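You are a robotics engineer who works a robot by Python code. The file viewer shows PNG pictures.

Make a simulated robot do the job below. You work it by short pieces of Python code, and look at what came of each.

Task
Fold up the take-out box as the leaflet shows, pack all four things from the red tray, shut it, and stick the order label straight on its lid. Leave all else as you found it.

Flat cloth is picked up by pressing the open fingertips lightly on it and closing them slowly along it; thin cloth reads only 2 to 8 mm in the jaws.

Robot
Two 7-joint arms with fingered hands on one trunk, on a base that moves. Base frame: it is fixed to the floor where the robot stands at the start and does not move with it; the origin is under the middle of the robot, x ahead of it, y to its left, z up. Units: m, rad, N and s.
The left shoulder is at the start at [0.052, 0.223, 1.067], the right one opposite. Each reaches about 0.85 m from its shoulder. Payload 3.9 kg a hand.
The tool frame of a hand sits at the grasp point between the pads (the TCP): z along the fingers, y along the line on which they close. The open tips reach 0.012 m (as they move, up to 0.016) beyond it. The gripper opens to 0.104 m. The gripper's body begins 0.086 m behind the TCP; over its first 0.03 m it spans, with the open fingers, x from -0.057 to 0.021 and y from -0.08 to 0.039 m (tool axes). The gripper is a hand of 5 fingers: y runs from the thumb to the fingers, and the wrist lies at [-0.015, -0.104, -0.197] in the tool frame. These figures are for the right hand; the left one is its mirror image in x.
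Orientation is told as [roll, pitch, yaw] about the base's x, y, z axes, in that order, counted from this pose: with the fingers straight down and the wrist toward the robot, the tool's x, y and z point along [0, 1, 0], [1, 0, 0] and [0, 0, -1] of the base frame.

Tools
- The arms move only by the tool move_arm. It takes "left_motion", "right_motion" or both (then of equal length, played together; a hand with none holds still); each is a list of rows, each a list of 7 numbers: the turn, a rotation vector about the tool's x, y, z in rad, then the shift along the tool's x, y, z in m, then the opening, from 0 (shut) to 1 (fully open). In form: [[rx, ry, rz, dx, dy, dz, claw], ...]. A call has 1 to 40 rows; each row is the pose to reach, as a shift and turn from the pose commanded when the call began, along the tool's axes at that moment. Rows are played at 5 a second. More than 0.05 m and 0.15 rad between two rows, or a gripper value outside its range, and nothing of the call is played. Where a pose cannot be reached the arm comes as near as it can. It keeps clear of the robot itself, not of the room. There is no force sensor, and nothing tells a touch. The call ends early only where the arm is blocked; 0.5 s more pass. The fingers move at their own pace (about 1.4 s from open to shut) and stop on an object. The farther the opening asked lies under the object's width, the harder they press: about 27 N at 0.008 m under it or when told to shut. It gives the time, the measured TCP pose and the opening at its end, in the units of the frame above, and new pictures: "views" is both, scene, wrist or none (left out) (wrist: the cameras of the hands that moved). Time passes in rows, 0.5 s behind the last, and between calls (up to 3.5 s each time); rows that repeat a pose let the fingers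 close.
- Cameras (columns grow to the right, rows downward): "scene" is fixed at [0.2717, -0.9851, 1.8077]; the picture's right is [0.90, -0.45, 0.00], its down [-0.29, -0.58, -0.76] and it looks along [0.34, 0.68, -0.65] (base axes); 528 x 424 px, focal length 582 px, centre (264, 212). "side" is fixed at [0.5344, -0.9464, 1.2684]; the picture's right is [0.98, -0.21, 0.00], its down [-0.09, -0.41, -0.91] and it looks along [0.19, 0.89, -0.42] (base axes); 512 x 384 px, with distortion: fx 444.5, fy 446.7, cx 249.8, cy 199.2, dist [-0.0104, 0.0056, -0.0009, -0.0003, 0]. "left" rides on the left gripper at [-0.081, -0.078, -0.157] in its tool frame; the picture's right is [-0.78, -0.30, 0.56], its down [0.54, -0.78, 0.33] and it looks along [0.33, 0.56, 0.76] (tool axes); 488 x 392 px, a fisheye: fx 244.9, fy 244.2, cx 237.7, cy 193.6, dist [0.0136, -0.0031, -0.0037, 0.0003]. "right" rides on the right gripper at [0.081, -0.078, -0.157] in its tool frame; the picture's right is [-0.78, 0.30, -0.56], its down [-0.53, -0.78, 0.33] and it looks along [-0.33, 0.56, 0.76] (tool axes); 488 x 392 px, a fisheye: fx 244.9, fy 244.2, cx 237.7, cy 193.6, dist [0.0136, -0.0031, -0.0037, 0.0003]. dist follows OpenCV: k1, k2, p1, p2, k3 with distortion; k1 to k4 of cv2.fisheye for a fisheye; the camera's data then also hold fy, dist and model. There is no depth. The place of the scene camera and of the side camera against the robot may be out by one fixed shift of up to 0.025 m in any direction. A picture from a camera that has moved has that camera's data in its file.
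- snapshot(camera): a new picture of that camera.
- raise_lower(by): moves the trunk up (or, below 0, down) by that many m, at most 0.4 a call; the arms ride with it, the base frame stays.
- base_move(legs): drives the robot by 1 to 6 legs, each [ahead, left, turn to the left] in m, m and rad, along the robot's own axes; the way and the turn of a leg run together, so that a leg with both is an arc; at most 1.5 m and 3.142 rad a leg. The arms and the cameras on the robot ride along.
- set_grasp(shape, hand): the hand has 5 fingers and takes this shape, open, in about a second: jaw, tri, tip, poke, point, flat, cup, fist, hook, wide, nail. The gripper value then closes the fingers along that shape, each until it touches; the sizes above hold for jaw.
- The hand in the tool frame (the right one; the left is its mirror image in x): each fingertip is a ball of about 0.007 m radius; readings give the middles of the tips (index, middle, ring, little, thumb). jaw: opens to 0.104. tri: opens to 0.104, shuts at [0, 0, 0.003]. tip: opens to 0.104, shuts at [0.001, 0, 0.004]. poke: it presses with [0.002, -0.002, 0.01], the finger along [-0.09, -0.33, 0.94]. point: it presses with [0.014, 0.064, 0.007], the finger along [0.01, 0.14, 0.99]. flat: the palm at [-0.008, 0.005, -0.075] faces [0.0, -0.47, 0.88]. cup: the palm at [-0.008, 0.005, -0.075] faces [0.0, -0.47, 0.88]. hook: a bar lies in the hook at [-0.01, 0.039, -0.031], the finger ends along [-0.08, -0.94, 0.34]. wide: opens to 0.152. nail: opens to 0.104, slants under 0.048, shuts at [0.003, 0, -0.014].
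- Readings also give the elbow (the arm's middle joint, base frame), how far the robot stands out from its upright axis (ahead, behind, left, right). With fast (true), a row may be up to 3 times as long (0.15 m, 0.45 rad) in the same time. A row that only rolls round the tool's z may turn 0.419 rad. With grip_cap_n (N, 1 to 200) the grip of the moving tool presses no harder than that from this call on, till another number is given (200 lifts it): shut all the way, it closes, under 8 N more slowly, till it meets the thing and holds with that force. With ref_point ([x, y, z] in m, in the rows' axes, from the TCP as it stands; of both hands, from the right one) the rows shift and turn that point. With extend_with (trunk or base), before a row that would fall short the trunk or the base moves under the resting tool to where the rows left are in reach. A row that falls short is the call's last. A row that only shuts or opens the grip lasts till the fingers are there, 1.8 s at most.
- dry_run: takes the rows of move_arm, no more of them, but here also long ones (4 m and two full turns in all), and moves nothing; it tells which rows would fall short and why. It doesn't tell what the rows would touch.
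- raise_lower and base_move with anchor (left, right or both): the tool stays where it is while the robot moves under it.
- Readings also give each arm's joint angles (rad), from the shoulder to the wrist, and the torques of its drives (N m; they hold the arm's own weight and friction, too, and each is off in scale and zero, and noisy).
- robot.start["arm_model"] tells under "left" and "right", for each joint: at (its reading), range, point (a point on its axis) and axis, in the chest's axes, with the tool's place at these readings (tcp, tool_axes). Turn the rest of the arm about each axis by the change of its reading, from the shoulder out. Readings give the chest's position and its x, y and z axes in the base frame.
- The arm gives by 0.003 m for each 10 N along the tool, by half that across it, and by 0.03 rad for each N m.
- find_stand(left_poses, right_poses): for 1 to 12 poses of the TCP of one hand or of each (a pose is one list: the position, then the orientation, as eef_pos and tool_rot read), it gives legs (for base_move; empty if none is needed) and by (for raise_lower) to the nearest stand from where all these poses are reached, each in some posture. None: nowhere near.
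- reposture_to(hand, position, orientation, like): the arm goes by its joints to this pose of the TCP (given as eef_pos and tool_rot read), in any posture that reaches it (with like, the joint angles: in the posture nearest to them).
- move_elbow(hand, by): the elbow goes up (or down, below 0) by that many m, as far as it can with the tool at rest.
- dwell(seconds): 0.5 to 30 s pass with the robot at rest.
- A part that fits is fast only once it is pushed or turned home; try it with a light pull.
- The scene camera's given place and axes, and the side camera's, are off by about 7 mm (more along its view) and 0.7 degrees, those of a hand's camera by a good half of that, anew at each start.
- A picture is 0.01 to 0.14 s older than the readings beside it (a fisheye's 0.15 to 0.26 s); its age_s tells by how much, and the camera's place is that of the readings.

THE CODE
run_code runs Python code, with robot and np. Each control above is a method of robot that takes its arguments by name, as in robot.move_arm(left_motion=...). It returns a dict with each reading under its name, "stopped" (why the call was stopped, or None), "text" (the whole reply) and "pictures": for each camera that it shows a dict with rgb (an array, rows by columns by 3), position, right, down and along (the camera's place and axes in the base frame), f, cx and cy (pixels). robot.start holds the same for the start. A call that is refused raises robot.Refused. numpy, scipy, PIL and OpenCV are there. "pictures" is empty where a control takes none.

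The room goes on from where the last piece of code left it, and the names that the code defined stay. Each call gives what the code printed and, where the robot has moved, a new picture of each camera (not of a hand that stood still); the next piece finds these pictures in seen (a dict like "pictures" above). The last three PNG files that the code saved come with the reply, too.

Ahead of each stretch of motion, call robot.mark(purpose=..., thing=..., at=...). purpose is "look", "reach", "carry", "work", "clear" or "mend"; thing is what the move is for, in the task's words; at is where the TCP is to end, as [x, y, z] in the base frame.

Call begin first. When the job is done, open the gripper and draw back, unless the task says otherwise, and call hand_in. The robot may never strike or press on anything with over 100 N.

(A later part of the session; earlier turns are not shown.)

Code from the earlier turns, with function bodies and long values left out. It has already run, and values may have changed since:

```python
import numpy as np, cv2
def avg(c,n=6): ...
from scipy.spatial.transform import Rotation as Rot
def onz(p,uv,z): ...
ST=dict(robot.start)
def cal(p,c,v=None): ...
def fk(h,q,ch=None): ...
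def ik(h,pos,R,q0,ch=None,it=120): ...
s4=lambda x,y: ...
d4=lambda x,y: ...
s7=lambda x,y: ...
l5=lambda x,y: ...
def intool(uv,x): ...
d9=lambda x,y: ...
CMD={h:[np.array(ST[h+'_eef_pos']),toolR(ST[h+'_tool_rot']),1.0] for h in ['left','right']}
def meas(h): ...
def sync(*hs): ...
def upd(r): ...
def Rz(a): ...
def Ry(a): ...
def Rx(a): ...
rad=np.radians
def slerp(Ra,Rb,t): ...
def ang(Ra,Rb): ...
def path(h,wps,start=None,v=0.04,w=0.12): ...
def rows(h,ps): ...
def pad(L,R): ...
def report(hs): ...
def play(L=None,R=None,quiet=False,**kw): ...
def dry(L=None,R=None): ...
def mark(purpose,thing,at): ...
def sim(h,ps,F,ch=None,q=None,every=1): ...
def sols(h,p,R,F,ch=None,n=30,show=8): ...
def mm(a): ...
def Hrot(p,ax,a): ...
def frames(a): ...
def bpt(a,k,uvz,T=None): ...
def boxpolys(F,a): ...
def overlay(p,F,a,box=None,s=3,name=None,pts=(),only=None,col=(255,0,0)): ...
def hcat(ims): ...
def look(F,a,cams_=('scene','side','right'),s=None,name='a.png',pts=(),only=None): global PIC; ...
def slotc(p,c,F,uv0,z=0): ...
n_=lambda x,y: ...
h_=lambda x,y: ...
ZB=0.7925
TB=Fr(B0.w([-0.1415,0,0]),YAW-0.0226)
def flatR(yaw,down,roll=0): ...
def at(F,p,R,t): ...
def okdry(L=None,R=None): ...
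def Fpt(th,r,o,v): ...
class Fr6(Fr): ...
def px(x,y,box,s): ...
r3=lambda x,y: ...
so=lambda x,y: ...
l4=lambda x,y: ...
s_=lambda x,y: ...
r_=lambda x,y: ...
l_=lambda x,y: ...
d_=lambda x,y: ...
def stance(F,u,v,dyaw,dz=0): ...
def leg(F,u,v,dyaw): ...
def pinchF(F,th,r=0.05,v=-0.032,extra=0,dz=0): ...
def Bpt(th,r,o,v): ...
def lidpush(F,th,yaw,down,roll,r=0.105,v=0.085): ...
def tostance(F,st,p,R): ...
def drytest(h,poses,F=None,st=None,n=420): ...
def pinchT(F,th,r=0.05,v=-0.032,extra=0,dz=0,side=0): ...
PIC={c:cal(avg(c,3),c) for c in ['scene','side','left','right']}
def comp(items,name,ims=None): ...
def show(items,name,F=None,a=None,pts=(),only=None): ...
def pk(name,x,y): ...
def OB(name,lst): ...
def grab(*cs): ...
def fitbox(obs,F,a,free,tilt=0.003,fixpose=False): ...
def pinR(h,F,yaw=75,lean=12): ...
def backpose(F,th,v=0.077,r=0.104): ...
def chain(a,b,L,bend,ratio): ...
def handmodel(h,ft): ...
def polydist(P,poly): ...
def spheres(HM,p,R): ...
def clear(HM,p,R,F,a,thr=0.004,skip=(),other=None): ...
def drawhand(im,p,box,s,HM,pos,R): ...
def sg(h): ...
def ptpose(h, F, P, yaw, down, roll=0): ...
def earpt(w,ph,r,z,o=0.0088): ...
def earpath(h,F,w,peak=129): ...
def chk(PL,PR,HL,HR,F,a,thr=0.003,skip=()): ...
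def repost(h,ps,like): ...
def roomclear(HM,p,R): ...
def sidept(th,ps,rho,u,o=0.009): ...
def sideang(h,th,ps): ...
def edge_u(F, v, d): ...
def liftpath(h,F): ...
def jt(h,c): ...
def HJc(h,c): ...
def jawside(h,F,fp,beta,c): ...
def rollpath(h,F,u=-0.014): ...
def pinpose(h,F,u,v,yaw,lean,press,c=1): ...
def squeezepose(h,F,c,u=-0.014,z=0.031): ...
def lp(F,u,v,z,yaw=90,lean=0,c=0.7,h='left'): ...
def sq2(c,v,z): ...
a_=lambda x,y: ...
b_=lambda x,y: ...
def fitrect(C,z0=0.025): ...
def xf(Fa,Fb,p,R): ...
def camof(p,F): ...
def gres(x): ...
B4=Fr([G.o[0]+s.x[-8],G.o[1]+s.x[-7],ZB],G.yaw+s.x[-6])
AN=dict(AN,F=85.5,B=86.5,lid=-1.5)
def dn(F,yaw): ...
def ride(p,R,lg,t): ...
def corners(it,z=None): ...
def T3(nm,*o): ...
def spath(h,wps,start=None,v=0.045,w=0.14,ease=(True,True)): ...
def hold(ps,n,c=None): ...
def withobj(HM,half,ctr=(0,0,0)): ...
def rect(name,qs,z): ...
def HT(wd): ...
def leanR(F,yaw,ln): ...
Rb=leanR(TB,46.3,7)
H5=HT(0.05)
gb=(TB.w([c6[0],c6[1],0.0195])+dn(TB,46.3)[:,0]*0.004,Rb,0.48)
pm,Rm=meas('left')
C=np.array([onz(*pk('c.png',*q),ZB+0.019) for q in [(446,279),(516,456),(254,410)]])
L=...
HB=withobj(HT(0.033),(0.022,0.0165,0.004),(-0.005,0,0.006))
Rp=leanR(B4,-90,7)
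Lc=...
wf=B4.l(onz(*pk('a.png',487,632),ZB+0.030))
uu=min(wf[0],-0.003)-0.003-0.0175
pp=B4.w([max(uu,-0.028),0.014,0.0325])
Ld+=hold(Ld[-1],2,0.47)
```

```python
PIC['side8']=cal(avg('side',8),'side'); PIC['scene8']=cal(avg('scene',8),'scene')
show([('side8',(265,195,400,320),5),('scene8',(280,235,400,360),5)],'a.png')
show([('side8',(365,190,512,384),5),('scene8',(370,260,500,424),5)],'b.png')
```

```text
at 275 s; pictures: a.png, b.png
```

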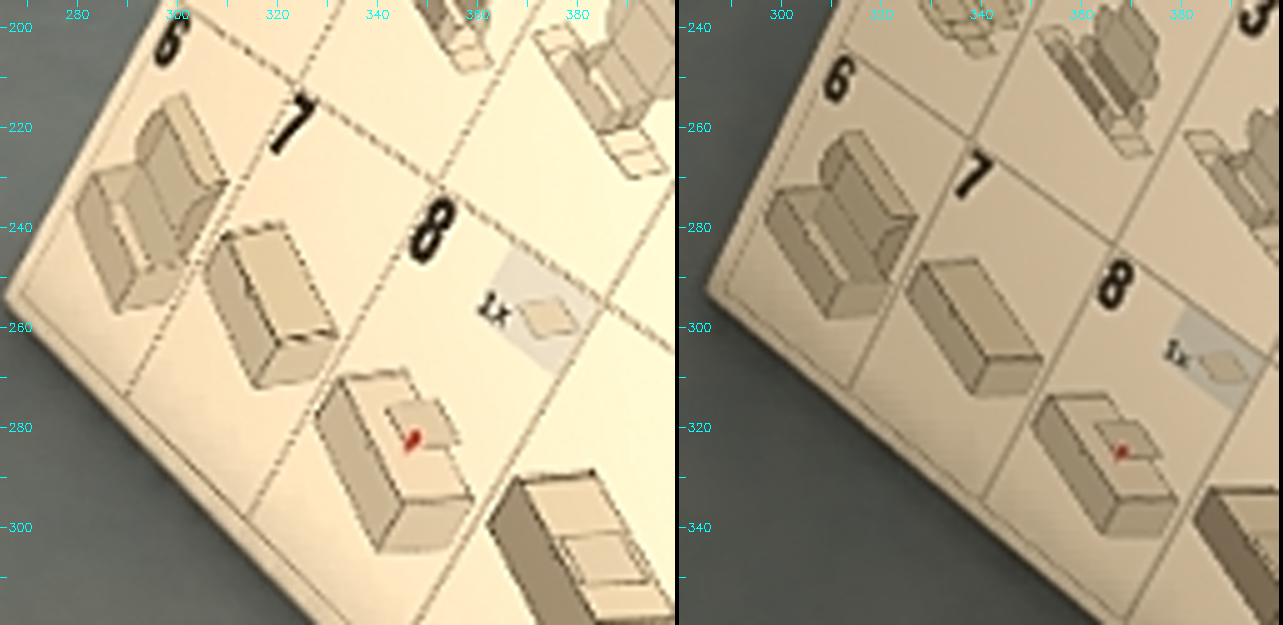

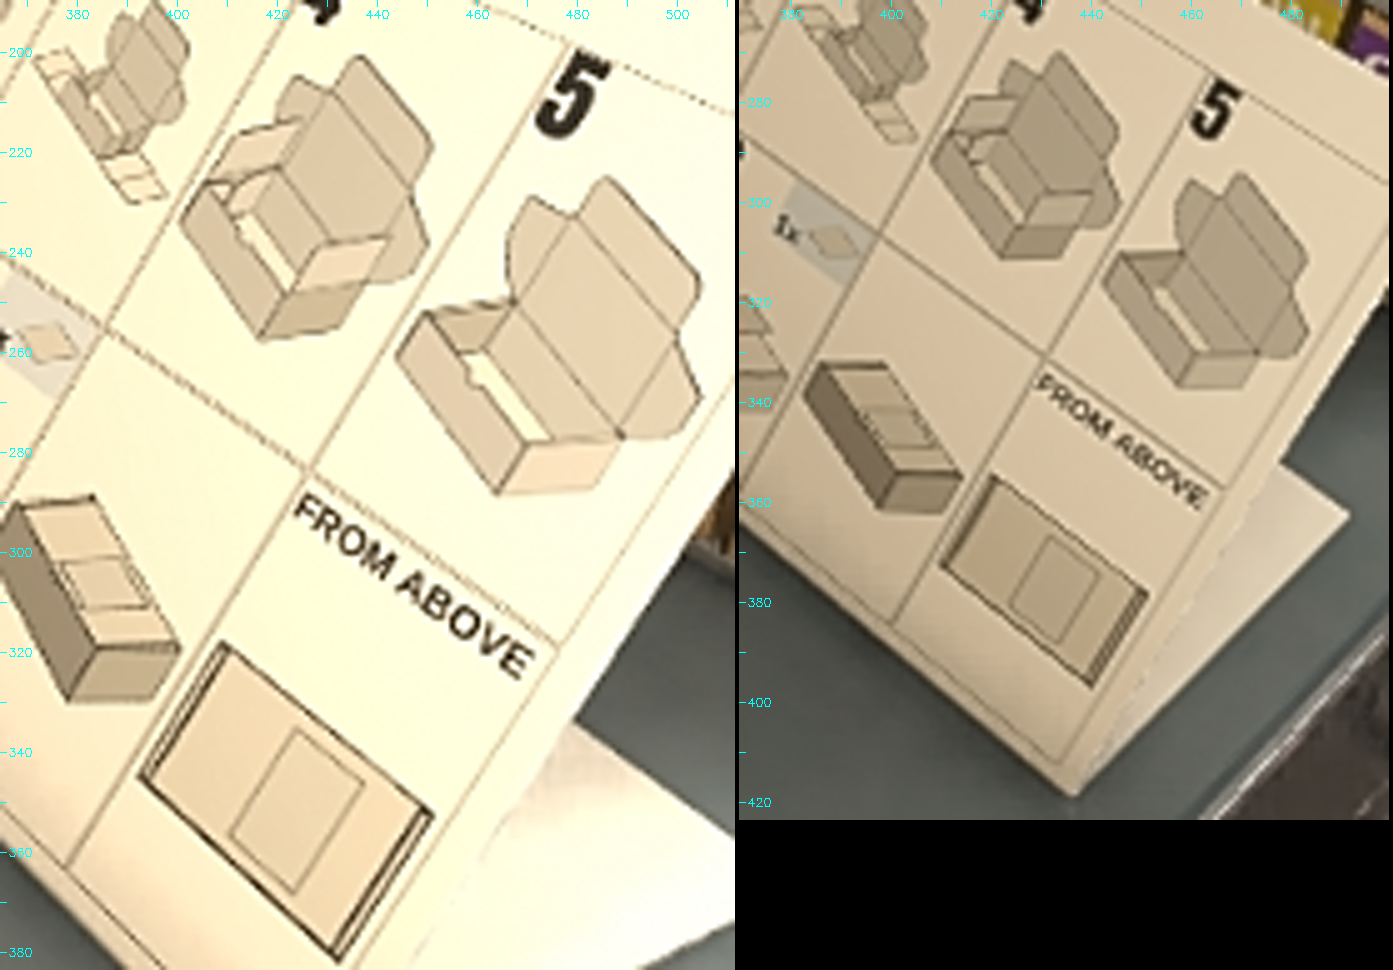

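```python
def rv(ax,deg): return Rot.from_rotvec(np.array(ax,float)*rad(deg)).as_matrix()
MIR=np.diag([1,-1,1.]); MX=np.diag([-1,1,1.])
def mirror(F,p,R): return F.w(MIR@F.l(p)),F.R@MIR@F.R.T@R@MX
CP=np.array([0,0,0.004])
def tuckpose(F,a,th,dl,beta,d=52,v=0):
    b={**a,'tuck':th}; T=frames(b)['tuck']; P=bpt(b,'tuck',(298+d,v,-1.2))
    Rl=np.array([[0,1,0],[0,0,-1],[-1,0,0.]]).T
    Rl=rv([0,-1,0],dl)@rv([0,0,1],beta)@Rl
    R=F.R@T[:3,:3]@Rl; return F.w(P)-R@CP,R
def flappose(F,a,th,dl,beta,s=108,d=48):
    b={**a,'flL':th}; T=frames(b)['flL']; P=bpt(b,'flL',(153+s,108.5+d,-1.2))
    Rl=np.array([[-1,0,0],[0,0,-1],[0,-1,0.]]).T
    Rl=rv([1,0,0],dl)@rv([0,0,-1],beta)@Rl
    R=F.R@T[:3,:3]@Rl; return F.w(P)-R@CP,R
def HTip(h,wd):
    t=np.array([[-0.001,0.007+wd/2,0.004],[0.010,-0.005,-0.06],[0.025,-0.0066,-0.06],[0.036,-0.008,-0.063],[-0.001,-0.007-wd/2,0.0034]])
    return handmodel(h,t*([1,1,1] if h=='left' else [-1,1,1]))
HP0=HTip('left',0.002)
STL=(-0.55,0.0,0.0); chL=stance(B4,*STL)
print('TUCK')
q=np.array([1.0,0.6,-0.6,1.4,1.3,-1.6,0])
for th,dl,lid in ((0,10,-1.5),(15,14,2),(35,10,6),(60,0,9),(80,-10,10),(95,-18,10)):
    a={**AN,'lid':lid}; p,R=tuckpose(B4,a,th,dl,20); q,e,pts_=ik('left',p,R,q,chL)
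    print(th,'e%.3f'%e,q.round(2),'tcp',B4.l(p).round(3),'wr',B4.l(pts_[5]).round(3),'el',B4.l(pts_[3]).round(3),clear(HP0,p,R,B4,{**a,'tuck':th},thr=0.006))
print('FLAP')
q=np.array([0.6,0.8,-0.4,1.4,0,-0.5,0])
for th,dl,lid,be in ((0,5,-1.5,10),(15,10,-1.5,10),(35,5,-1.5,10),(60,-6,-1.5,10),(80,-16,-1.5,10),(94,-24,-1.5,10)):
    a={**AN,'lid':lid,'tuck':60}; p,R=flappose(B4,a,th,dl,be); q,e,pts_=ik('left',p,R,q,chL); pr,Rr=mirror(B4,p,R)
    print(th,'e%.3f'%e,q.round(2),'tcp',B4.l(p).round(3),'wr',B4.l(pts_[5]).round(3),'el',B4.l(pts_[3]).round(3),clear(HP0,p,R,B4,{**a,'flL':th,'flR':th},thr=0.006,other=(HTip('right',0.002),pr,Rr)))
R94=R
for lid in (10,20,30,35,40,45,50):
    for pitch in (0,8):
        a={**AN,'lid':lid,'tuck':60}; p,R=flappose(B4,a,94,-24,10); P_=p+R@CP; R=rv(B4.R[:,1],pitch)@R94; p=P_-R@CP
        q,e,pts_=ik('left',p,R,q,chL)
        print('lid',lid,pitch,'e%.3f'%e,q.round(2),'tcp',B4.l(p).round(3),'wr',B4.l(pts_[5]).round(3),clear(HP0,p,R,B4,{**a,'flL':94,'flR':94},thr=0.008))
```

```text
TUCK
0 e0.000 [ 1.28  0.17 -0.75  1.3   0.66 -1.4   0.85] tcp [0.097 0.001 0.277] wr [-0.023  0.083  0.447] el [-0.214  0.26   0.292] {'tuck:indexM': 4, 'tuck:indexT': 0, 'tuck:ringM': 2, 'tuck:ringT': 3, 'tuck:littleM': 2, 'tuck:littleT': 3, 'tuck:thumbT': -1}
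15 e0.000 [ 1.08  0.3  -0.83  1.72  0.31 -1.21  1.01] tcp [0.07  0.001 0.276] wr [-0.106  0.083  0.387] el [-0.247  0.303  0.233] {'tuck:indexM': 3, 'tuck:indexT': 0, 'tuck:middleM': 6, 'tuck:ringM': 3, 'tuck:ringT': 4, 'tuck:littleM': 3, 'tuck:littleT': 4, 'tuck:thumbT': -1}
35 e0.000 [ 0.85  0.37 -0.88  1.92 -0.17 -1.    1.16] tcp [0.039 0.001 0.266] wr [-0.164  0.083  0.31 ] el [-0.293  0.323  0.178] {'tuck:indexM': 4, 'tuck:indexT': 0, 'tuck:ringM': 2, 'tuck:ringT': 3, 'tuck:littleM': 2, 'tuck:littleT': 3, 'tuck:thumbT': -1}
60 e0.000 [ 0.58  0.35 -0.85  1.92 -0.79 -0.71  1.39] tcp [0.015 0.001 0.244] wr [-0.192  0.083  0.224] el [-0.353  0.318  0.122] {'tuck:indexT': 0, 'tuck:middleM': 6, 'tuck:ringM': 2, 'tuck:ringT': 2, 'tuck:littleM': 2, 'tuck:littleT': 3, 'tuck:thumbT': -1}
80 e0.000 [ 0.43  0.28 -0.77  1.81 -1.41 -0.52  1.79] tcp [0.008 0.001 0.225] wr [-0.192  0.083  0.166] el [-0.393  0.297  0.093] {'tuck:indexT': 0, 'tuck:ringM': 3, 'tuck:ringT': 4, 'tuck:littleM': 3, 'tuck:littleT': 4, 'tuck:thumbT': -1}
95 e0.000 [ 0.45  0.3  -0.84  1.69 -1.8  -0.62  2.16] tcp [0.009 0.001 0.211] wr [-0.182  0.083  0.128] el [-0.389  0.302  0.097] {'tuck:indexT': 0, 'tuck:ringM': 5, 'tuck:ringT': 6, 'tuck:littleM': 6, 'tuck:thumbM': 4, 'tuck:thumbT': -2}
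FLAP
0 e0.000 [ 0.69  0.41 -0.19  1.22  1.56 -0.93  0.45] tcp [0.089 0.16  0.185] wr [-0.03   0.347  0.215] el [-0.327  0.346  0.156] {'flL:indexT': 0, 'flL:thumbT': -1}
15 e0.000 [ 0.48  0.43 -0.21  1.63  0.93 -0.66  1.12] tcp [0.075 0.158 0.186] wr [-0.1    0.293  0.221] el [-0.38   0.351  0.121] {'flL:indexM': 4, 'flL:indexT': 0, 'flL:thumbT': -1}
35 e0.000 [ 0.35  0.19 -0.11  1.84  0.31 -0.78  1.44] tcp [0.059 0.151 0.188] wr [-0.145  0.235  0.225] el [-0.408  0.279  0.083] {'flL:indexT': 0, 'flL:thumbT': -1}
60 e0.000 [ 0.27 -0.1  -0.1   1.94 -0.21 -0.84  1.57] tcp [0.045 0.135 0.189] wr [-0.173  0.166  0.228] el [-0.432  0.186  0.07 ] {'flL:indexT': 0, 'flL:thumbT': -1}
80 e0.000 [ 0.24 -0.3  -0.12  1.93 -0.6  -0.82  1.69] tcp [0.039 0.119 0.19 ] wr [-0.182  0.111  0.228] el [-0.446  0.119  0.08 ] {'flL:indexT': 0, 'flL:thumbM': 5, 'flL:thumbT': -2}
94 e0.000 [ 0.23 -0.38 -0.16  1.88 -0.86 -0.83  1.85] tcp [0.038 0.107 0.19 ] wr [-0.18   0.076  0.228] el [-0.449  0.094  0.089] {'flL:indexT': -1, 'flL:thumbM': 3, 'flL:thumbT': -2}
lid 10 0 e0.000 [ 0.15 -0.38 -0.19  1.93 -0.87 -0.81  1.85] tcp [0.016 0.107 0.18 ] wr [-0.202  0.076  0.218] {'flL:indexT': -1, 'flL:thumbM': 2, 'flL:thumbT': -2}
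lid 10 8 e0.000 [ 0.23 -0.38 -0.2   1.96 -0.8  -1.03  1.73] tcp [0.016 0.107 0.18 ] wr [-0.194  0.076  0.249] {'flL:indexT': -1, 'flL:thumbM': 3, 'flL:thumbT': -2}
lid 20 0 e0.000 [ 0.09 -0.37 -0.21  1.97 -0.89 -0.79  1.88] tcp [-0.     0.107  0.168] wr [-0.219  0.076  0.206] {'flL:indexT': -1, 'flL:thumbM': 4, 'flL:thumbT': -2}
lid 20 8 e0.000 [ 0.16 -0.38 -0.22  2.   -0.81 -1.    1.75] tcp [-0.     0.107  0.168] wr [-0.211  0.076  0.237] {'flL:indexT': -1, 'flL:thumbM': 5, 'flL:thumbT': -2}
lid 30 0 e0.000 [ 0.02 -0.37 -0.22  1.99 -0.92 -0.75  1.91] tcp [-0.015  0.107  0.153] wr [-0.233  0.076  0.192] {'flL:indexT': -1, 'flL:thumbM': 5, 'flL:thumbT': -2}
lid 30 8 e0.000 [ 0.09 -0.38 -0.23  2.02 -0.83 -0.96  1.77] tcp [-0.015  0.107  0.154] wr [-0.226  0.076  0.222] {'flL:indexT': -1, 'flL:thumbM': 7, 'flL:thumbT': -2}
lid 35 0 e0.000 [-0.01 -0.37 -0.22  1.99 -0.94 -0.73  1.93] tcp [-0.021  0.107  0.145] wr [-0.239  0.076  0.184] {'flL:indexT': -1, 'flL:thumbM': 6, 'flL:thumbT': -2}
lid 35 8 e0.000 [ 0.05 -0.38 -0.23  2.02 -0.84 -0.94  1.78] tcp [-0.021  0.107  0.145] wr [-0.232  0.076  0.214] {'flL:indexT': -1, 'flL:thumbM': 7, 'flL:thumbT': -2}
lid 40 0 e0.000 [-0.04 -0.37 -0.22  1.99 -0.96 -0.7   1.96] tcp [-0.027  0.107  0.136] wr [-0.245  0.076  0.175] {'flL:indexT': -1, 'flL:thumbM': 7, 'flL:thumbT': -2}
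lid 40 8 e0.000 [ 0.02 -0.38 -0.23  2.03 -0.85 -0.91  1.79] tcp [-0.026  0.107  0.137] wr [-0.237  0.076  0.205] {'tuck:thumbP': 6, 'flL:indexT': -1, 'flL:thumbM': 8, 'flL:thumbT': -2}
lid 45 0 e0.000 [-0.06 -0.37 -0.22  1.98 -0.98 -0.67  1.98] tcp [-0.031  0.107  0.127] wr [-0.249  0.076  0.166] {'flL:indexT': -1, 'flL:thumbM': 8, 'flL:thumbT': -2}
lid 45 8 e0.000 [-0.   -0.38 -0.23  2.02 -0.86 -0.88  1.81] tcp [-0.031  0.107  0.128] wr [-0.242  0.076  0.196] {'tuck:thumbP': 0, 'tuck:thumbM': 6, 'flL:indexT': -1, 'flL:thumbT': -2}
lid 50 0 e0.000 [-0.09 -0.37 -0.21  1.97 -1.   -0.64  2.01] tcp [-0.035  0.107  0.117] wr [-0.253  0.076  0.156] {'tuck:thumbP': 4, 'flL:indexT': -1, 'flL:thumbT': -2}
lid 50 8 e0.000 [-0.03 -0.38 -0.23  2.01 -0.87 -0.85  1.83] tcp [-0.035  0.107  0.118] wr [-0.246  0.076  0.187] {'tuck:thumbP': -6, 'tuck:thumbM': 1, 'flL:indexT': -1, 'flL:thumbT': -2}
at 275 s; pictures: none, as the robot has not moved
```

```python
for ub in (-0.52,-0.57):
    chL=stance(B4,ub,0,0); print('base',ub)
    for nm,(p,R) in {'flap0':flappose(B4,{**AN},0,5,15),'flap45':flappose(B4,{**AN},45,0,15),'flap94':flappose(B4,{**AN},94,-24,15),'back':(B4.w([0.092,0.02,0.055]),leanR(B4,-90,-10))}.items():
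        print(nm); sols('left',p,R,B4,chL,n=25,show=4)
print(ST['stands out'])
```

```text
base -0.52
flap0
   [ 0.68  0.63 -0.43  1.4   1.66 -0.77  0.58] wr [-0.028  0.345  0.232] el [-0.32   0.404  0.177]
   [ 0.61  0.33 -0.01  1.4   1.3  -1.1   0.54] wr [-0.028  0.345  0.232] el [-0.313  0.324  0.132]
   [ 0.97  0.86 -1.04  1.4   2.22 -0.45  0.37] wr [-0.028  0.345  0.232] el [-0.309  0.456  0.256]
   [ 0.62  0.48 -0.21  1.4  -1.67  0.93 -2.56] wr [-0.028  0.345  0.232] el [-0.319  0.367  0.15 ]
flap45
   [ 0.38  0.47 -0.41  2.02  0.03 -0.94  1.97] wr [-0.154  0.209  0.243] el [-0.381  0.36   0.11 ]
   [ 0.27  0.04 -0.06  2.02  0.11 -0.98  1.39] wr [-0.154  0.209  0.243] el [-0.401  0.23   0.069]
   [ 0.75  0.83 -0.97  2.02 -0.06 -0.95  2.59] wr [-0.154  0.209  0.244] el [-0.336  0.45   0.214]
   [ 0.32 -0.38  0.25  2.02  0.14 -1.03  0.86] wr [-0.154  0.209  0.243] el [-0.395  0.102  0.093]
flap94
   [ 0.4   0.13 -0.6   1.99 -0.67 -1.38  2.21] wr [-0.177  0.075  0.245] el [-0.365  0.249  0.084]
   [ 0.4   0.12 -0.59  1.99  2.47  1.37 -0.94] wr [-0.176  0.075  0.245] el [-0.367  0.246  0.083]
   [ 1.46  0.52 -1.86  1.99  0.09 -1.75 -2.98] wr [-0.176  0.075  0.245] el [-0.207  0.363  0.333]
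   [ 0.91  0.5  -1.23  1.99  2.84  1.69 -0.36] wr [-0.176  0.075  0.245] el [-0.267  0.36   0.197]
back
base -0.57
flap0
   [ 0.81  0.46 -0.35  1.12  1.6  -0.89  0.44] wr [-0.028  0.345  0.232] el [-0.327  0.359  0.184]
   [ 1.62  0.7  -2.16  1.12 -2.47 -0.51 -0.67] wr [-0.028  0.345  0.232] el [-0.286  0.417  0.375]
   [ 0.89 -0.08  0.62  1.12  0.74 -1.44  0.19] wr [-0.028  0.345  0.232] el [-0.291  0.204  0.178]
   [ 0.83  0.5  -0.42  1.12 -1.48  0.85 -2.7 ] wr [-0.028  0.345  0.233] el [-0.327  0.368  0.19 ]
flap45
   [ 0.52  0.45 -0.46  1.83  0.07 -0.87  1.97] wr [-0.154  0.209  0.243] el [-0.393  0.353  0.126]
   [ 0.77  0.71 -0.89  1.83  0.01 -0.86  2.45] wr [-0.154  0.209  0.244] el [-0.366  0.421  0.199]
   [ 0.4  -0.04  0.01  1.83  0.12 -0.93  1.28] wr [-0.154  0.209  0.243] el [-0.412  0.205  0.084]
   [ 1.59  0.8  -1.99  1.83 -0.09 -0.88 -2.98] wr [-0.154  0.209  0.244] el [-0.305  0.44   0.37 ]
flap94
   [ 0.58  0.19 -0.68  1.81 -0.56 -1.37  2.33] wr [-0.176  0.075  0.245] el [-0.367  0.269  0.112]
   [ 0.48  0.04 -0.51  1.81  2.48  1.26 -0.97] wr [-0.176  0.075  0.245] el [-0.392  0.223  0.093]
   [ 0.71  0.33 -0.87  1.81  2.7   1.47 -0.63] wr [-0.176  0.075  0.245] el [-0.34   0.309  0.144]
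   [ 0.33 -0.38 -0.14  1.81 -0.82 -0.93  1.77] wr [-0.176  0.075  0.245] el [-0.44   0.094  0.098]
back
[0.546, 0.373, 0.478, 0.564]
at 275 s; pictures: none, as the robot has not moved
```

```python
STL=(-0.55,0.0,0.0)
up=(B4.w([-0.035,0.014,0.15]),leanR(B4,-80,3),0.47)
Lu=spath('left',[(pp+[0,0,0.05],Rp,None),up],v=0.04)
x,y,hd=ST['robot x, y, heading']; lg=leg(B4,*STL); print(lg)
for t in np.linspace(0,1,6):
    p,R,o=ride(up[0],up[1],lg,t); pr,Rr,_=ride(*CMD['right'][:2],lg,t)
    print(round(t,1),'base',TB.l(o)[:2].round(3),'L',B4.l(p).round(3),clear(H5,p,R,B4,AN,thr=0.04),'R',B4.l(pr).round(3),clear(HJc('right',.6),pr,Rr,B4,AN,thr=0.04),roomclear(HJc('right',.6),pr,Rr))
```

```text
[0.013290294716565473, -0.2935273458202216, 0.7528676519210469]
0.0 base [-0.32   0.319] L [-0.035  0.014  0.15 ] {} R [-0.29  -0.128  0.15 ] {} (np.float64(0.358), np.float64(0.592))
0.2 base [-0.355  0.272] L [-0.036  0.033  0.15 ] {} R [-0.267 -0.146  0.15 ] {} (np.float64(0.334), np.float64(0.596))
0.4 base [-0.384  0.221] L [-0.04   0.051  0.15 ] {} R [-0.241 -0.16   0.15 ] {} (np.float64(0.311), np.float64(0.597))
0.6 base [-0.404  0.166] L [-0.046  0.069  0.15 ] {} R [-0.213 -0.171  0.15 ] {} (np.float64(0.289), np.float64(0.596))
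0.8 base [-0.416  0.108] L [-0.055  0.086  0.15 ] {} R [-0.185 -0.176  0.15 ] {} (np.float64(0.27), np.float64(0.592))
1.0 base [-0.419  0.05 ] L [-0.066  0.101  0.15 ] {} R [-0.155 -0.178  0.15 ] {} (np.float64(0.256), np.float64(0.586))
at 275 s; pictures: none, as the robot has not moved
```

```python
mark('clear','butter',up[0]); play(Lu); grab('left'); PIC['l_packed']=PIC['left']
mark('reach','tuck flap of the lid',tuckpose(B4,AN,0,10,20)[0])
upd(robot.base_move(legs=[leg(B4,*STL)])); sync('left','right')
for h in ('left','right'):
    upd(robot.set_grasp(shape='tip',hand=h)); CMD[h][2]=1.0; print(ST[h+'_fingertips'],ST[h+'_width'])
x,y,hd=ST['robot x, y, heading']; print(B4.l(np.array([x,y,0])),np.degrees(hd-B4.yaw)); report(['left','right'])
grab(); show([('l_packed',(120,120,400,392),3)],'a.png')
show([('scene',(120,80,280,270),4),('side',(140,55,280,230),4)],'b.png',B4,AN)
```

```text
left pos [0.583  0.1271 0.9447] err mm [-1.3 -0.9  2.2] rot err [ 0.001 -0.    -0.005] w 0.0486 q [ 0.94  0.6  -0.82  1.96  0.87 -1.46  0.34]
[[0.0001, 0.0577, 0.0023], [0.0092, -0.0031, -0.0446], [0.0254, -0.0063, -0.0556], [0.0357, -0.008, -0.0618], [0.0001, -0.0586, 0.0011]] 0.0898
[[0.0001, 0.0577, 0.0028], [-0.0089, -0.0031, -0.044], [-0.0254, -0.0071, -0.0526], [-0.0372, -0.0091, -0.0572], [-0.0006, -0.0597, 0.0019]] 0.0921
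[-5.47438894e-01  3.46267827e-04 -7.92500000e-01] 0.12217454537684466
left pos [0.5323 0.2037 0.944 ] err mm [-0.4 -1.7  0. ] rot err [ 0.001 -0.    -0.001] w 0.0918 q [ 0.94  0.6  -0.82  1.96  0.87 -1.46  0.33]
right pos [ 0.5113 -0.087   0.9435] err mm [-0.5 -1.8  0.7] rot err [ 0.002  0.001 -0.002] w 0.0921 q [ 0.75  0.96 -0.62  2.13  1.38 -1.32 -0.18]
at 282 s; pictures: scene, right, left, side, a.png, b.png
```

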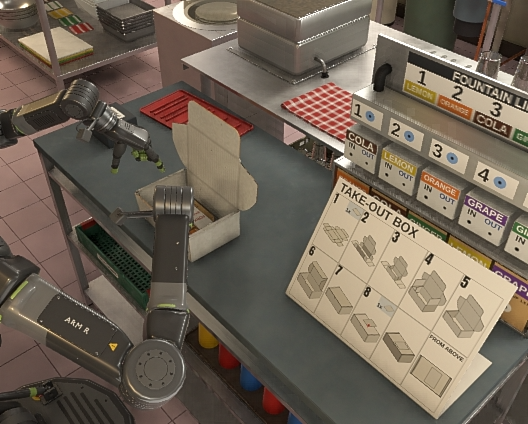

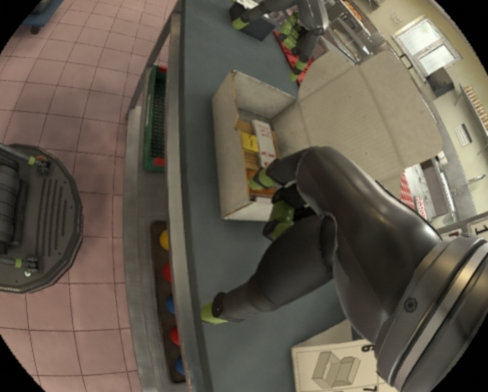

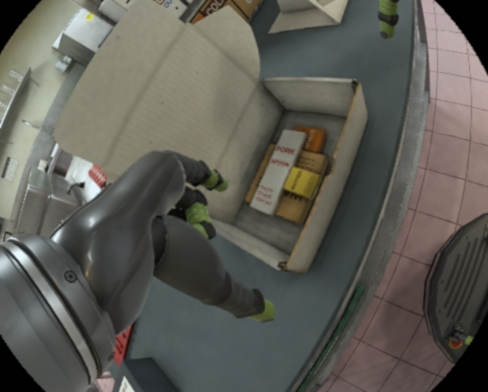

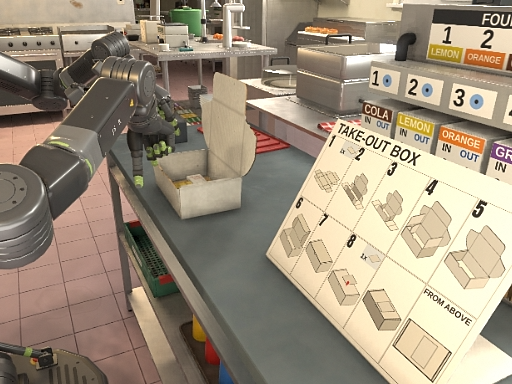

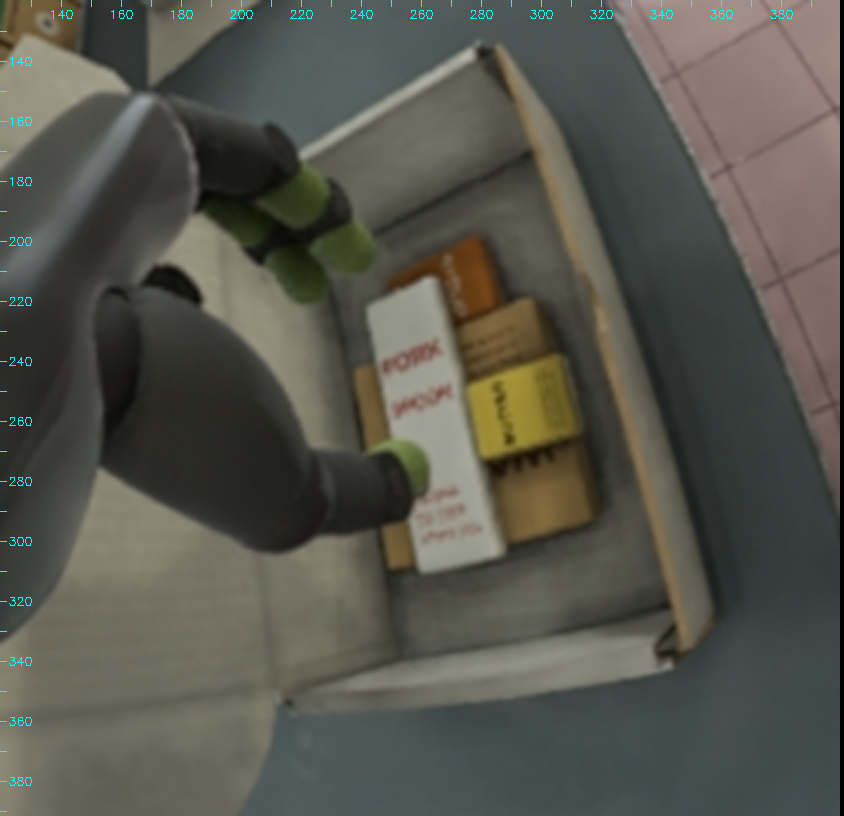

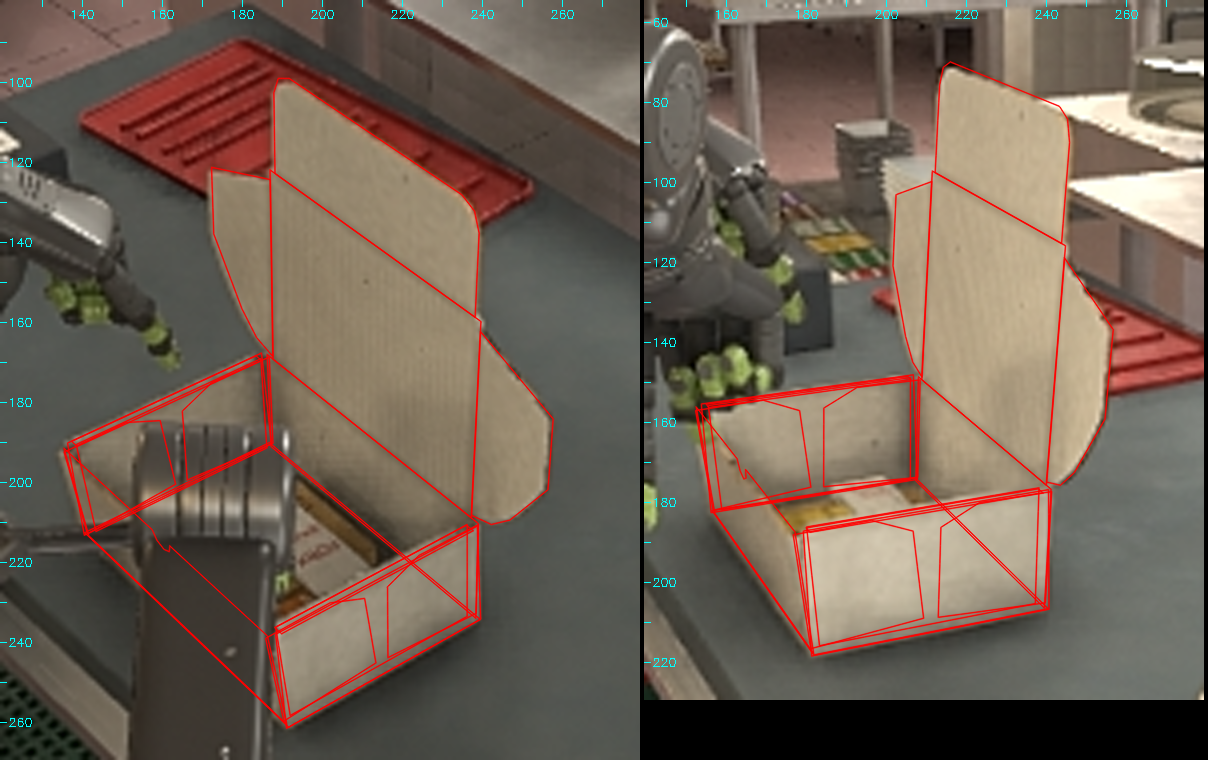

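```python
def HTip(h,wd):
    t=np.array([[0.0,0.007+wd/2,0.004],[0.009,-0.003,-0.045],[0.025,-0.0066,-0.055],[0.036,-0.008,-0.06],[0.0,-0.007-wd/2,0.003]])
    return handmodel(h,t*([1,1,1] if h=='left' else [-1,1,1]))
_HTC={}
def HTc(h,c):
    k=(h,round(c*25))
    if k not in _HTC: _HTC[k]=HTip(h,max(0.002,0.104*k[1]/25))
    return _HTC[k]
def chk2(L,R,F,a,thr=0.008,skip=()):
    L,R=pad(L or [tuple(CMD['left'])],R or [tuple(CMD['right'])])
    for i,(l,r) in enumerate(zip(L,R)):
        aa=a[min(i,len(a)-1)] if isinstance(a,list) else a
        c1=clear(HTc('left',l[2]),l[0],l[1],F,aa,thr,skip,other=(HTc('right',r[2]),r[0],r[1]));c2=clear(HTc('right',r[2]),r[0],r[1],F,aa,thr,skip)
        rc=roomclear(HTc('right',r[2]),r[0],r[1])[0]; rd=roomclear(HTc('left',l[2]),l[0],l[1])[1]
        if c1 or c2 or rc<0.04 or rd<0.03: print(i,'L',c1,'R',c2,rc,rd)
t0=tuckpose(B4,AN,0,5,20,d=54); zt=t0[1][:,2]
La=spath('left',[(B4.w([-0.02,0.06,0.27]),slerp(CMD['left'][1],t0[1],0.55),0.55),(t0[0]+B4.R@[-0.03,0.015,0.058],slerp(CMD['left'][1],t0[1],0.93),0.38),(t0[0]+B4.R@[0,0.008,0.04],t0[1],0.36),(t0[0],t0[1],0.33)])
f0=flappose(B4,AN,0,5,10,s=103,d=50); fr0=mirror(B4,*f0)
Ra=spath('right',[(B4.w([-0.03,-0.225,0.175]),slerp(CMD['right'][1],fr0[1],0.55),0.6),(fr0[0]+B4.R@[-0.003,-0.055,0.008],fr0[1],0.38)])
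print(len(La),len(Ra)); chk2(La,Ra,B4,AN)
qL=sim('left',La,B4,every=4); qR=sim('right',Ra,B4,every=4); print(okdry(La,Ra))
```

```text
10 15
9 L {'tuck:middleM': 3, 'tuck:middleT': 4, 'tuck:ringM': 1, 'tuck:ringT': 1, 'tuck:littleM': 3, 'tuck:littleT': 3} R {} 0.061 0.441
10 L {'tuck:middleM': 3, 'tuck:middleT': 4, 'tuck:ringM': 1, 'tuck:ringT': 1, 'tuck:littleM': 3, 'tuck:littleT': 3} R {} 0.046 0.441
11 L {'tuck:middleM': 3, 'tuck:middleT': 4, 'tuck:ringM': 1, 'tuck:ringT': 1, 'tuck:littleM': 3, 'tuck:littleT': 3} R {} 0.033 0.441
12 L {'tuck:middleM': 3, 'tuck:middleT': 4, 'tuck:ringM': 1, 'tuck:ringT': 1, 'tuck:littleM': 3, 'tuck:littleT': 3} R {} 0.022 0.441
13 L {'tuck:middleM': 3, 'tuck:middleT': 4, 'tuck:ringM': 1, 'tuck:ringT': 1, 'tuck:littleM': 3, 'tuck:littleT': 3} R {} 0.019 0.441
14 L {'tuck:middleM': 3, 'tuck:middleT': 4, 'tuck:ringM': 1, 'tuck:ringT': 1, 'tuck:littleM': 3, 'tuck:littleT': 3} R {} 0.018 0.441
0 e0.000 [ 0.97  0.58 -0.79  1.95  0.88 -1.49  0.38] tcp [-0.064  0.096  0.171] wr [-0.146  0.165  0.367] el [-0.294  0.387  0.225]
4 e0.000 [ 1.27  0.32 -0.71  1.64  0.85 -1.66  0.74] tcp [0.005 0.044 0.3  ] wr [-0.091  0.124  0.486] el [-0.227  0.311  0.291]
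8 e0.000 [ 1.35  0.13 -0.73  1.18  0.72 -1.46  0.8 ] tcp [0.098 0.004 0.29 ] wr [-0.007  0.086  0.47 ] el [-0.209  0.248  0.313]
9 e0.000 [ 1.33  0.13 -0.73  1.19  0.71 -1.45  0.81] tcp [0.097 0.001 0.279] wr [-0.007  0.083  0.459] el [-0.21   0.248  0.306]
0 e0.000 [ 0.75  0.95 -0.61  2.08  1.41 -1.31 -0.17] tcp [-0.148 -0.181  0.152] wr [-0.182 -0.287  0.346] el [-0.384 -0.485  0.238]
4 e0.000 [ 0.7   0.91 -0.48  1.72  1.68 -1.2  -0.14] tcp [-0.081 -0.211  0.167] wr [-0.117 -0.373  0.317] el [-0.385 -0.479  0.226]
8 e0.000 [ 0.71  0.79 -0.4   1.41  1.83 -1.11  0.01] tcp [-0.01  -0.228  0.178] wr [-0.073 -0.421  0.272] el [-0.367 -0.453  0.206]
12 e0.000 [ 0.74  0.64 -0.38  1.19  1.87 -0.92  0.28] tcp [ 0.068 -0.221  0.187] wr [-0.04  -0.413  0.227] el [-0.341 -0.416  0.189]
14 e0.000 [ 0.75  0.61 -0.38  1.15  1.87 -0.86  0.35] tcp [ 0.086 -0.217  0.188] wr [-0.033 -0.404  0.218] el [-0.335 -0.406  0.185]
True
at 284 s; pictures: scene, side
```

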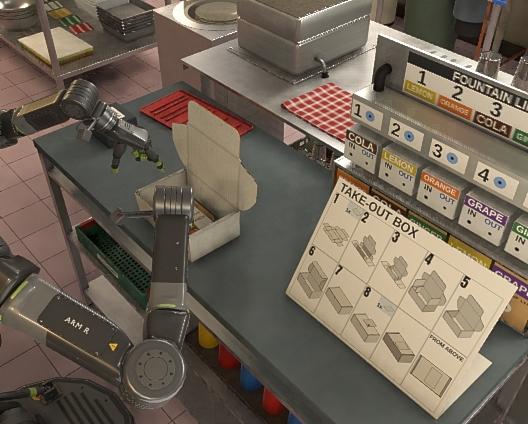

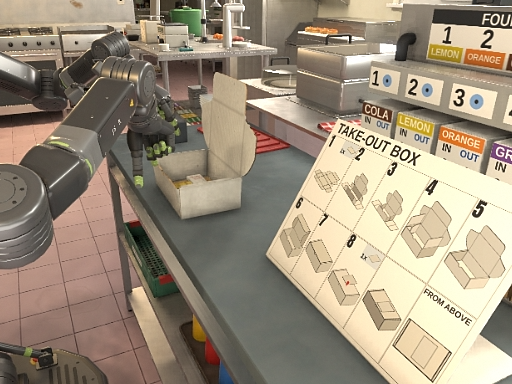

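```python
t0=tuckpose(B4,AN,0,4,10,d=55)
La=spath('left',[(B4.w([-0.02,0.06,0.27]),slerp(CMD['left'][1],t0[1],0.55),0.55),(t0[0]+B4.R@[-0.035,0.012,0.056],slerp(CMD['left'][1],t0[1],0.93),0.38),(t0[0]+B4.R@[0,0.005,0.042],t0[1],0.36),(t0[0]+[0,0,0.02],t0[1],0.34),(t0[0],t0[1],0.33)],v=0.035)
print(len(La)); chk2(La,None,B4,AN)
for p,R,c in La[-6:]: print(B4.l(p).round(3))
if okdry(La):
    play(La); grab(); show([('left',(100,100,380,392),2.5),('side',(170,20,290,130),6)],'a.png',B4,AN,only=['tuck','lid'])
```

```text
12
11 L {'tuck:middleM': 7, 'tuck:middleT': 7, 'tuck:ringM': 8} R {} 0.263 0.453
[0.025 0.029 0.321]
[0.051 0.016 0.334]
[0.082 0.009 0.332]
[0.098 0.002 0.31 ]
[0.097 0.001 0.289]
[0.097 0.001 0.28 ]
left pos [0.7162 0.1434 1.0736] err mm [ 0.  -2.6  1.1] rot err [-0.001  0.005  0.001] w 0.0341 q [ 1.46  0.09 -0.9   1.1   0.74 -1.5   0.82]
at 290 s; pictures: scene, left, side, a.png
```

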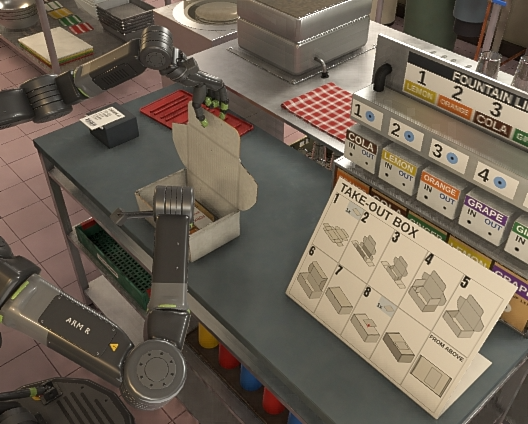

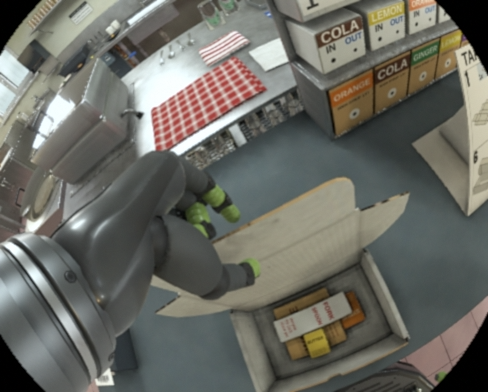

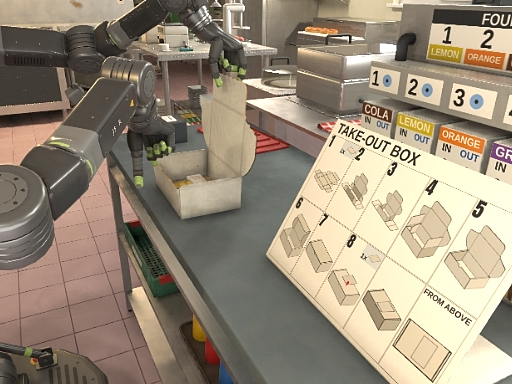

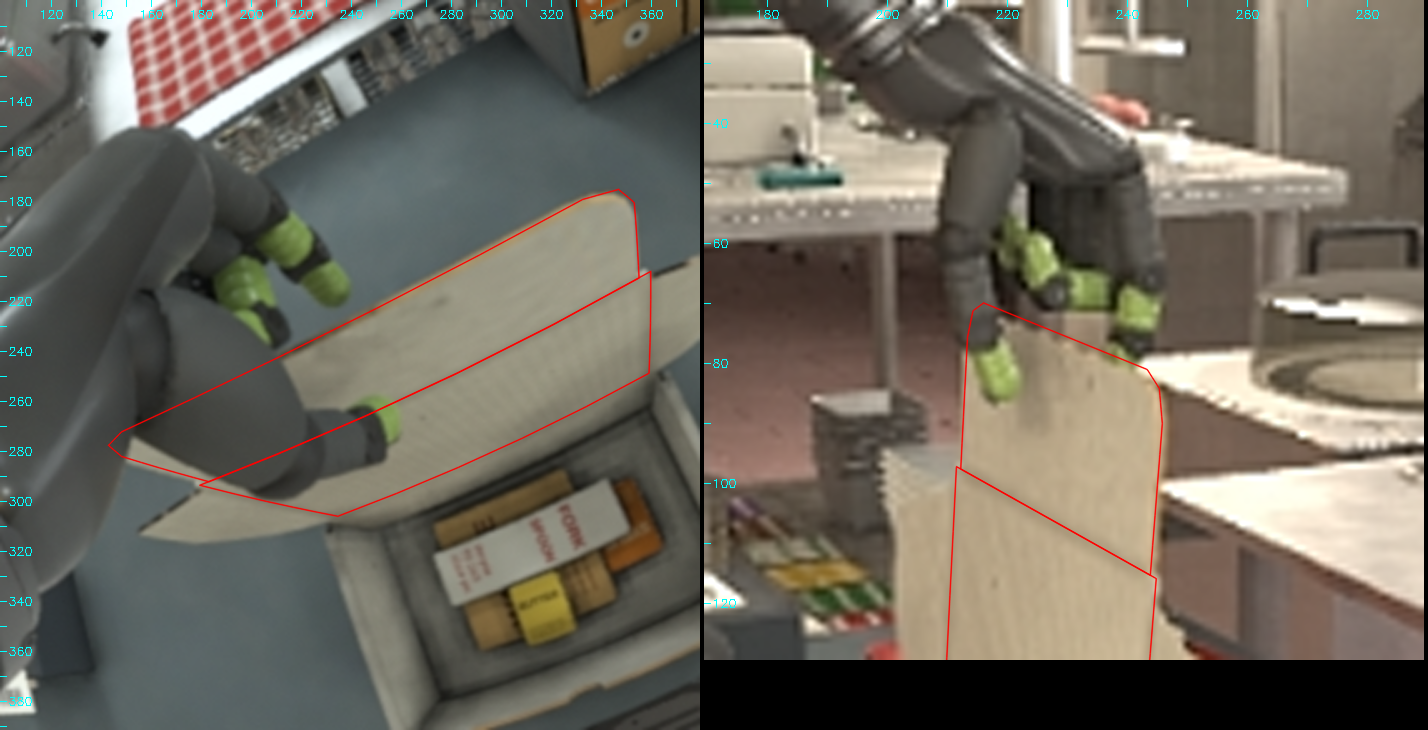

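```python
TH=[0,6,15,30,45,60,80,96]; DL=[4,11,14,13,8,1,-9,-17]; LD=[-1.5,-1,1,3,5,6.5,7.5,8]
def tk(th,F=B4): return tuckpose(F,{**AN,'lid':np.interp(th,TH,LD)},th,np.interp(th,TH,DL),10,d=55)
def arcrows(f,t0_,t1_,c,v=0.012,w=0.125):
    ts=np.linspace(t0_,t1_,100); ps=[f(t) for t in ts]
    e=np.r_[0,np.cumsum([max(np.linalg.norm(a[0]-b[0])/v,ang(a[1],b[1])/w) for a,b in zip(ps,ps[1:])])]; n=max(1,int(np.ceil(e[-1])))
    tt=np.interp(np.linspace(0,e[-1],n+1)[1:],e,ts); return [(*f(t),c) for t in tt]
Lf=hold((*t0,0),2)+arcrows(tk,0,45,0)
Lf2=arcrows(tk,45,96,0); print(len(Lf),len(Lf2),okdry(Lf+Lf2))
mark('work','tuck flap of the lid',tk(96)[0]); play(Lf,grip_cap_n=200); print(ST['left_fingertips'])
grab(); show([('scene',(130,70,280,270),3.5),('side',(150,30,280,230),3.5)],'a.png',B4,{**AN,'lid':5,'tuck':45},only=['tuck','lid','SR','flR','B'])
```

```text
10 5 True
left pos [0.65   0.1304 1.0601] err mm [-3.5 -0.6  5.5] rot err [-0.001  0.001 -0.006] w 0.0 q [ 1.02  0.4  -1.18  1.93 -0.4  -1.22  1.38]
[[-0.0026, 0.0038, 0.004], [0.0092, -0.0029, -0.0583], [0.0254, -0.0037, -0.0658], [0.0371, -0.0061, -0.0702], [-0.001, -0.0067, 0.0019]]
at 297 s; pictures: scene, left, side, a.png
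```

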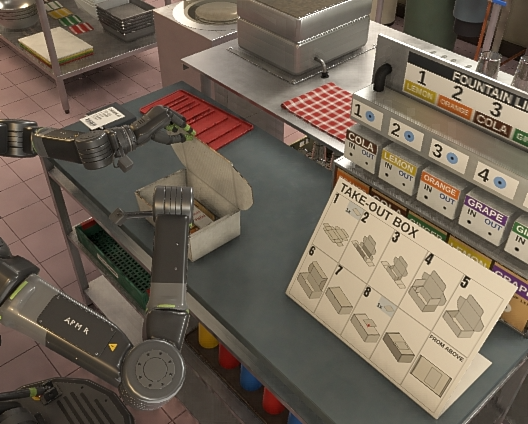

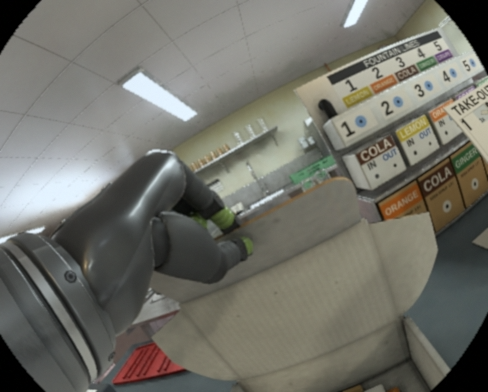

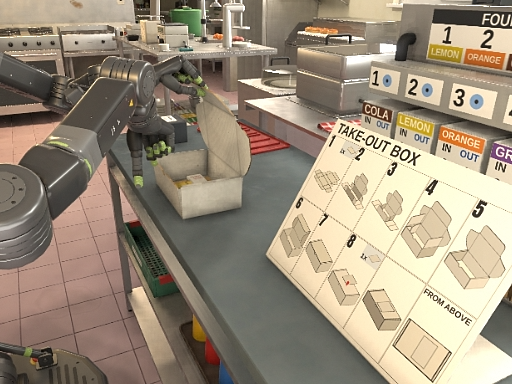

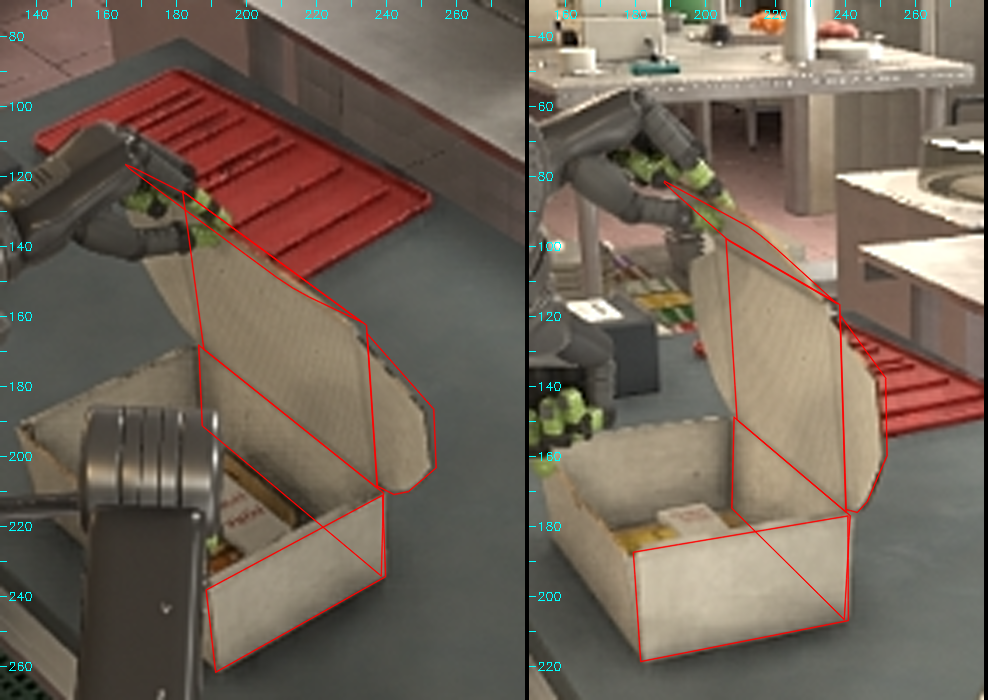

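```python
Lf2=arcrows(tk,45,98,0,v=0.01)
play(Lf2); print(ST['left_fingertips'])
grab(); show([('scene',(130,70,280,270),3.5),('side',(150,30,280,230),3.5)],'a.png',B4,{**AN,'lid':8,'tuck':98},only=['tuck','lid','SR','flR','B'])
```

```text
left pos [0.6269 0.1232 1.0069] err mm [-4.9 -2.6  4.4] rot err [-0.001 -0.011 -0.005] w 0.0 q [ 0.81  0.38 -1.38  1.65 -1.41 -1.19  1.96]
[[-0.0026, 0.0038, 0.004], [0.0092, -0.0029, -0.0583], [0.0254, -0.0037, -0.0658], [0.0371, -0.0061, -0.0702], [-0.0003, -0.0073, 0.0022]]
at 302 s; pictures: scene, left, side, a.png
```

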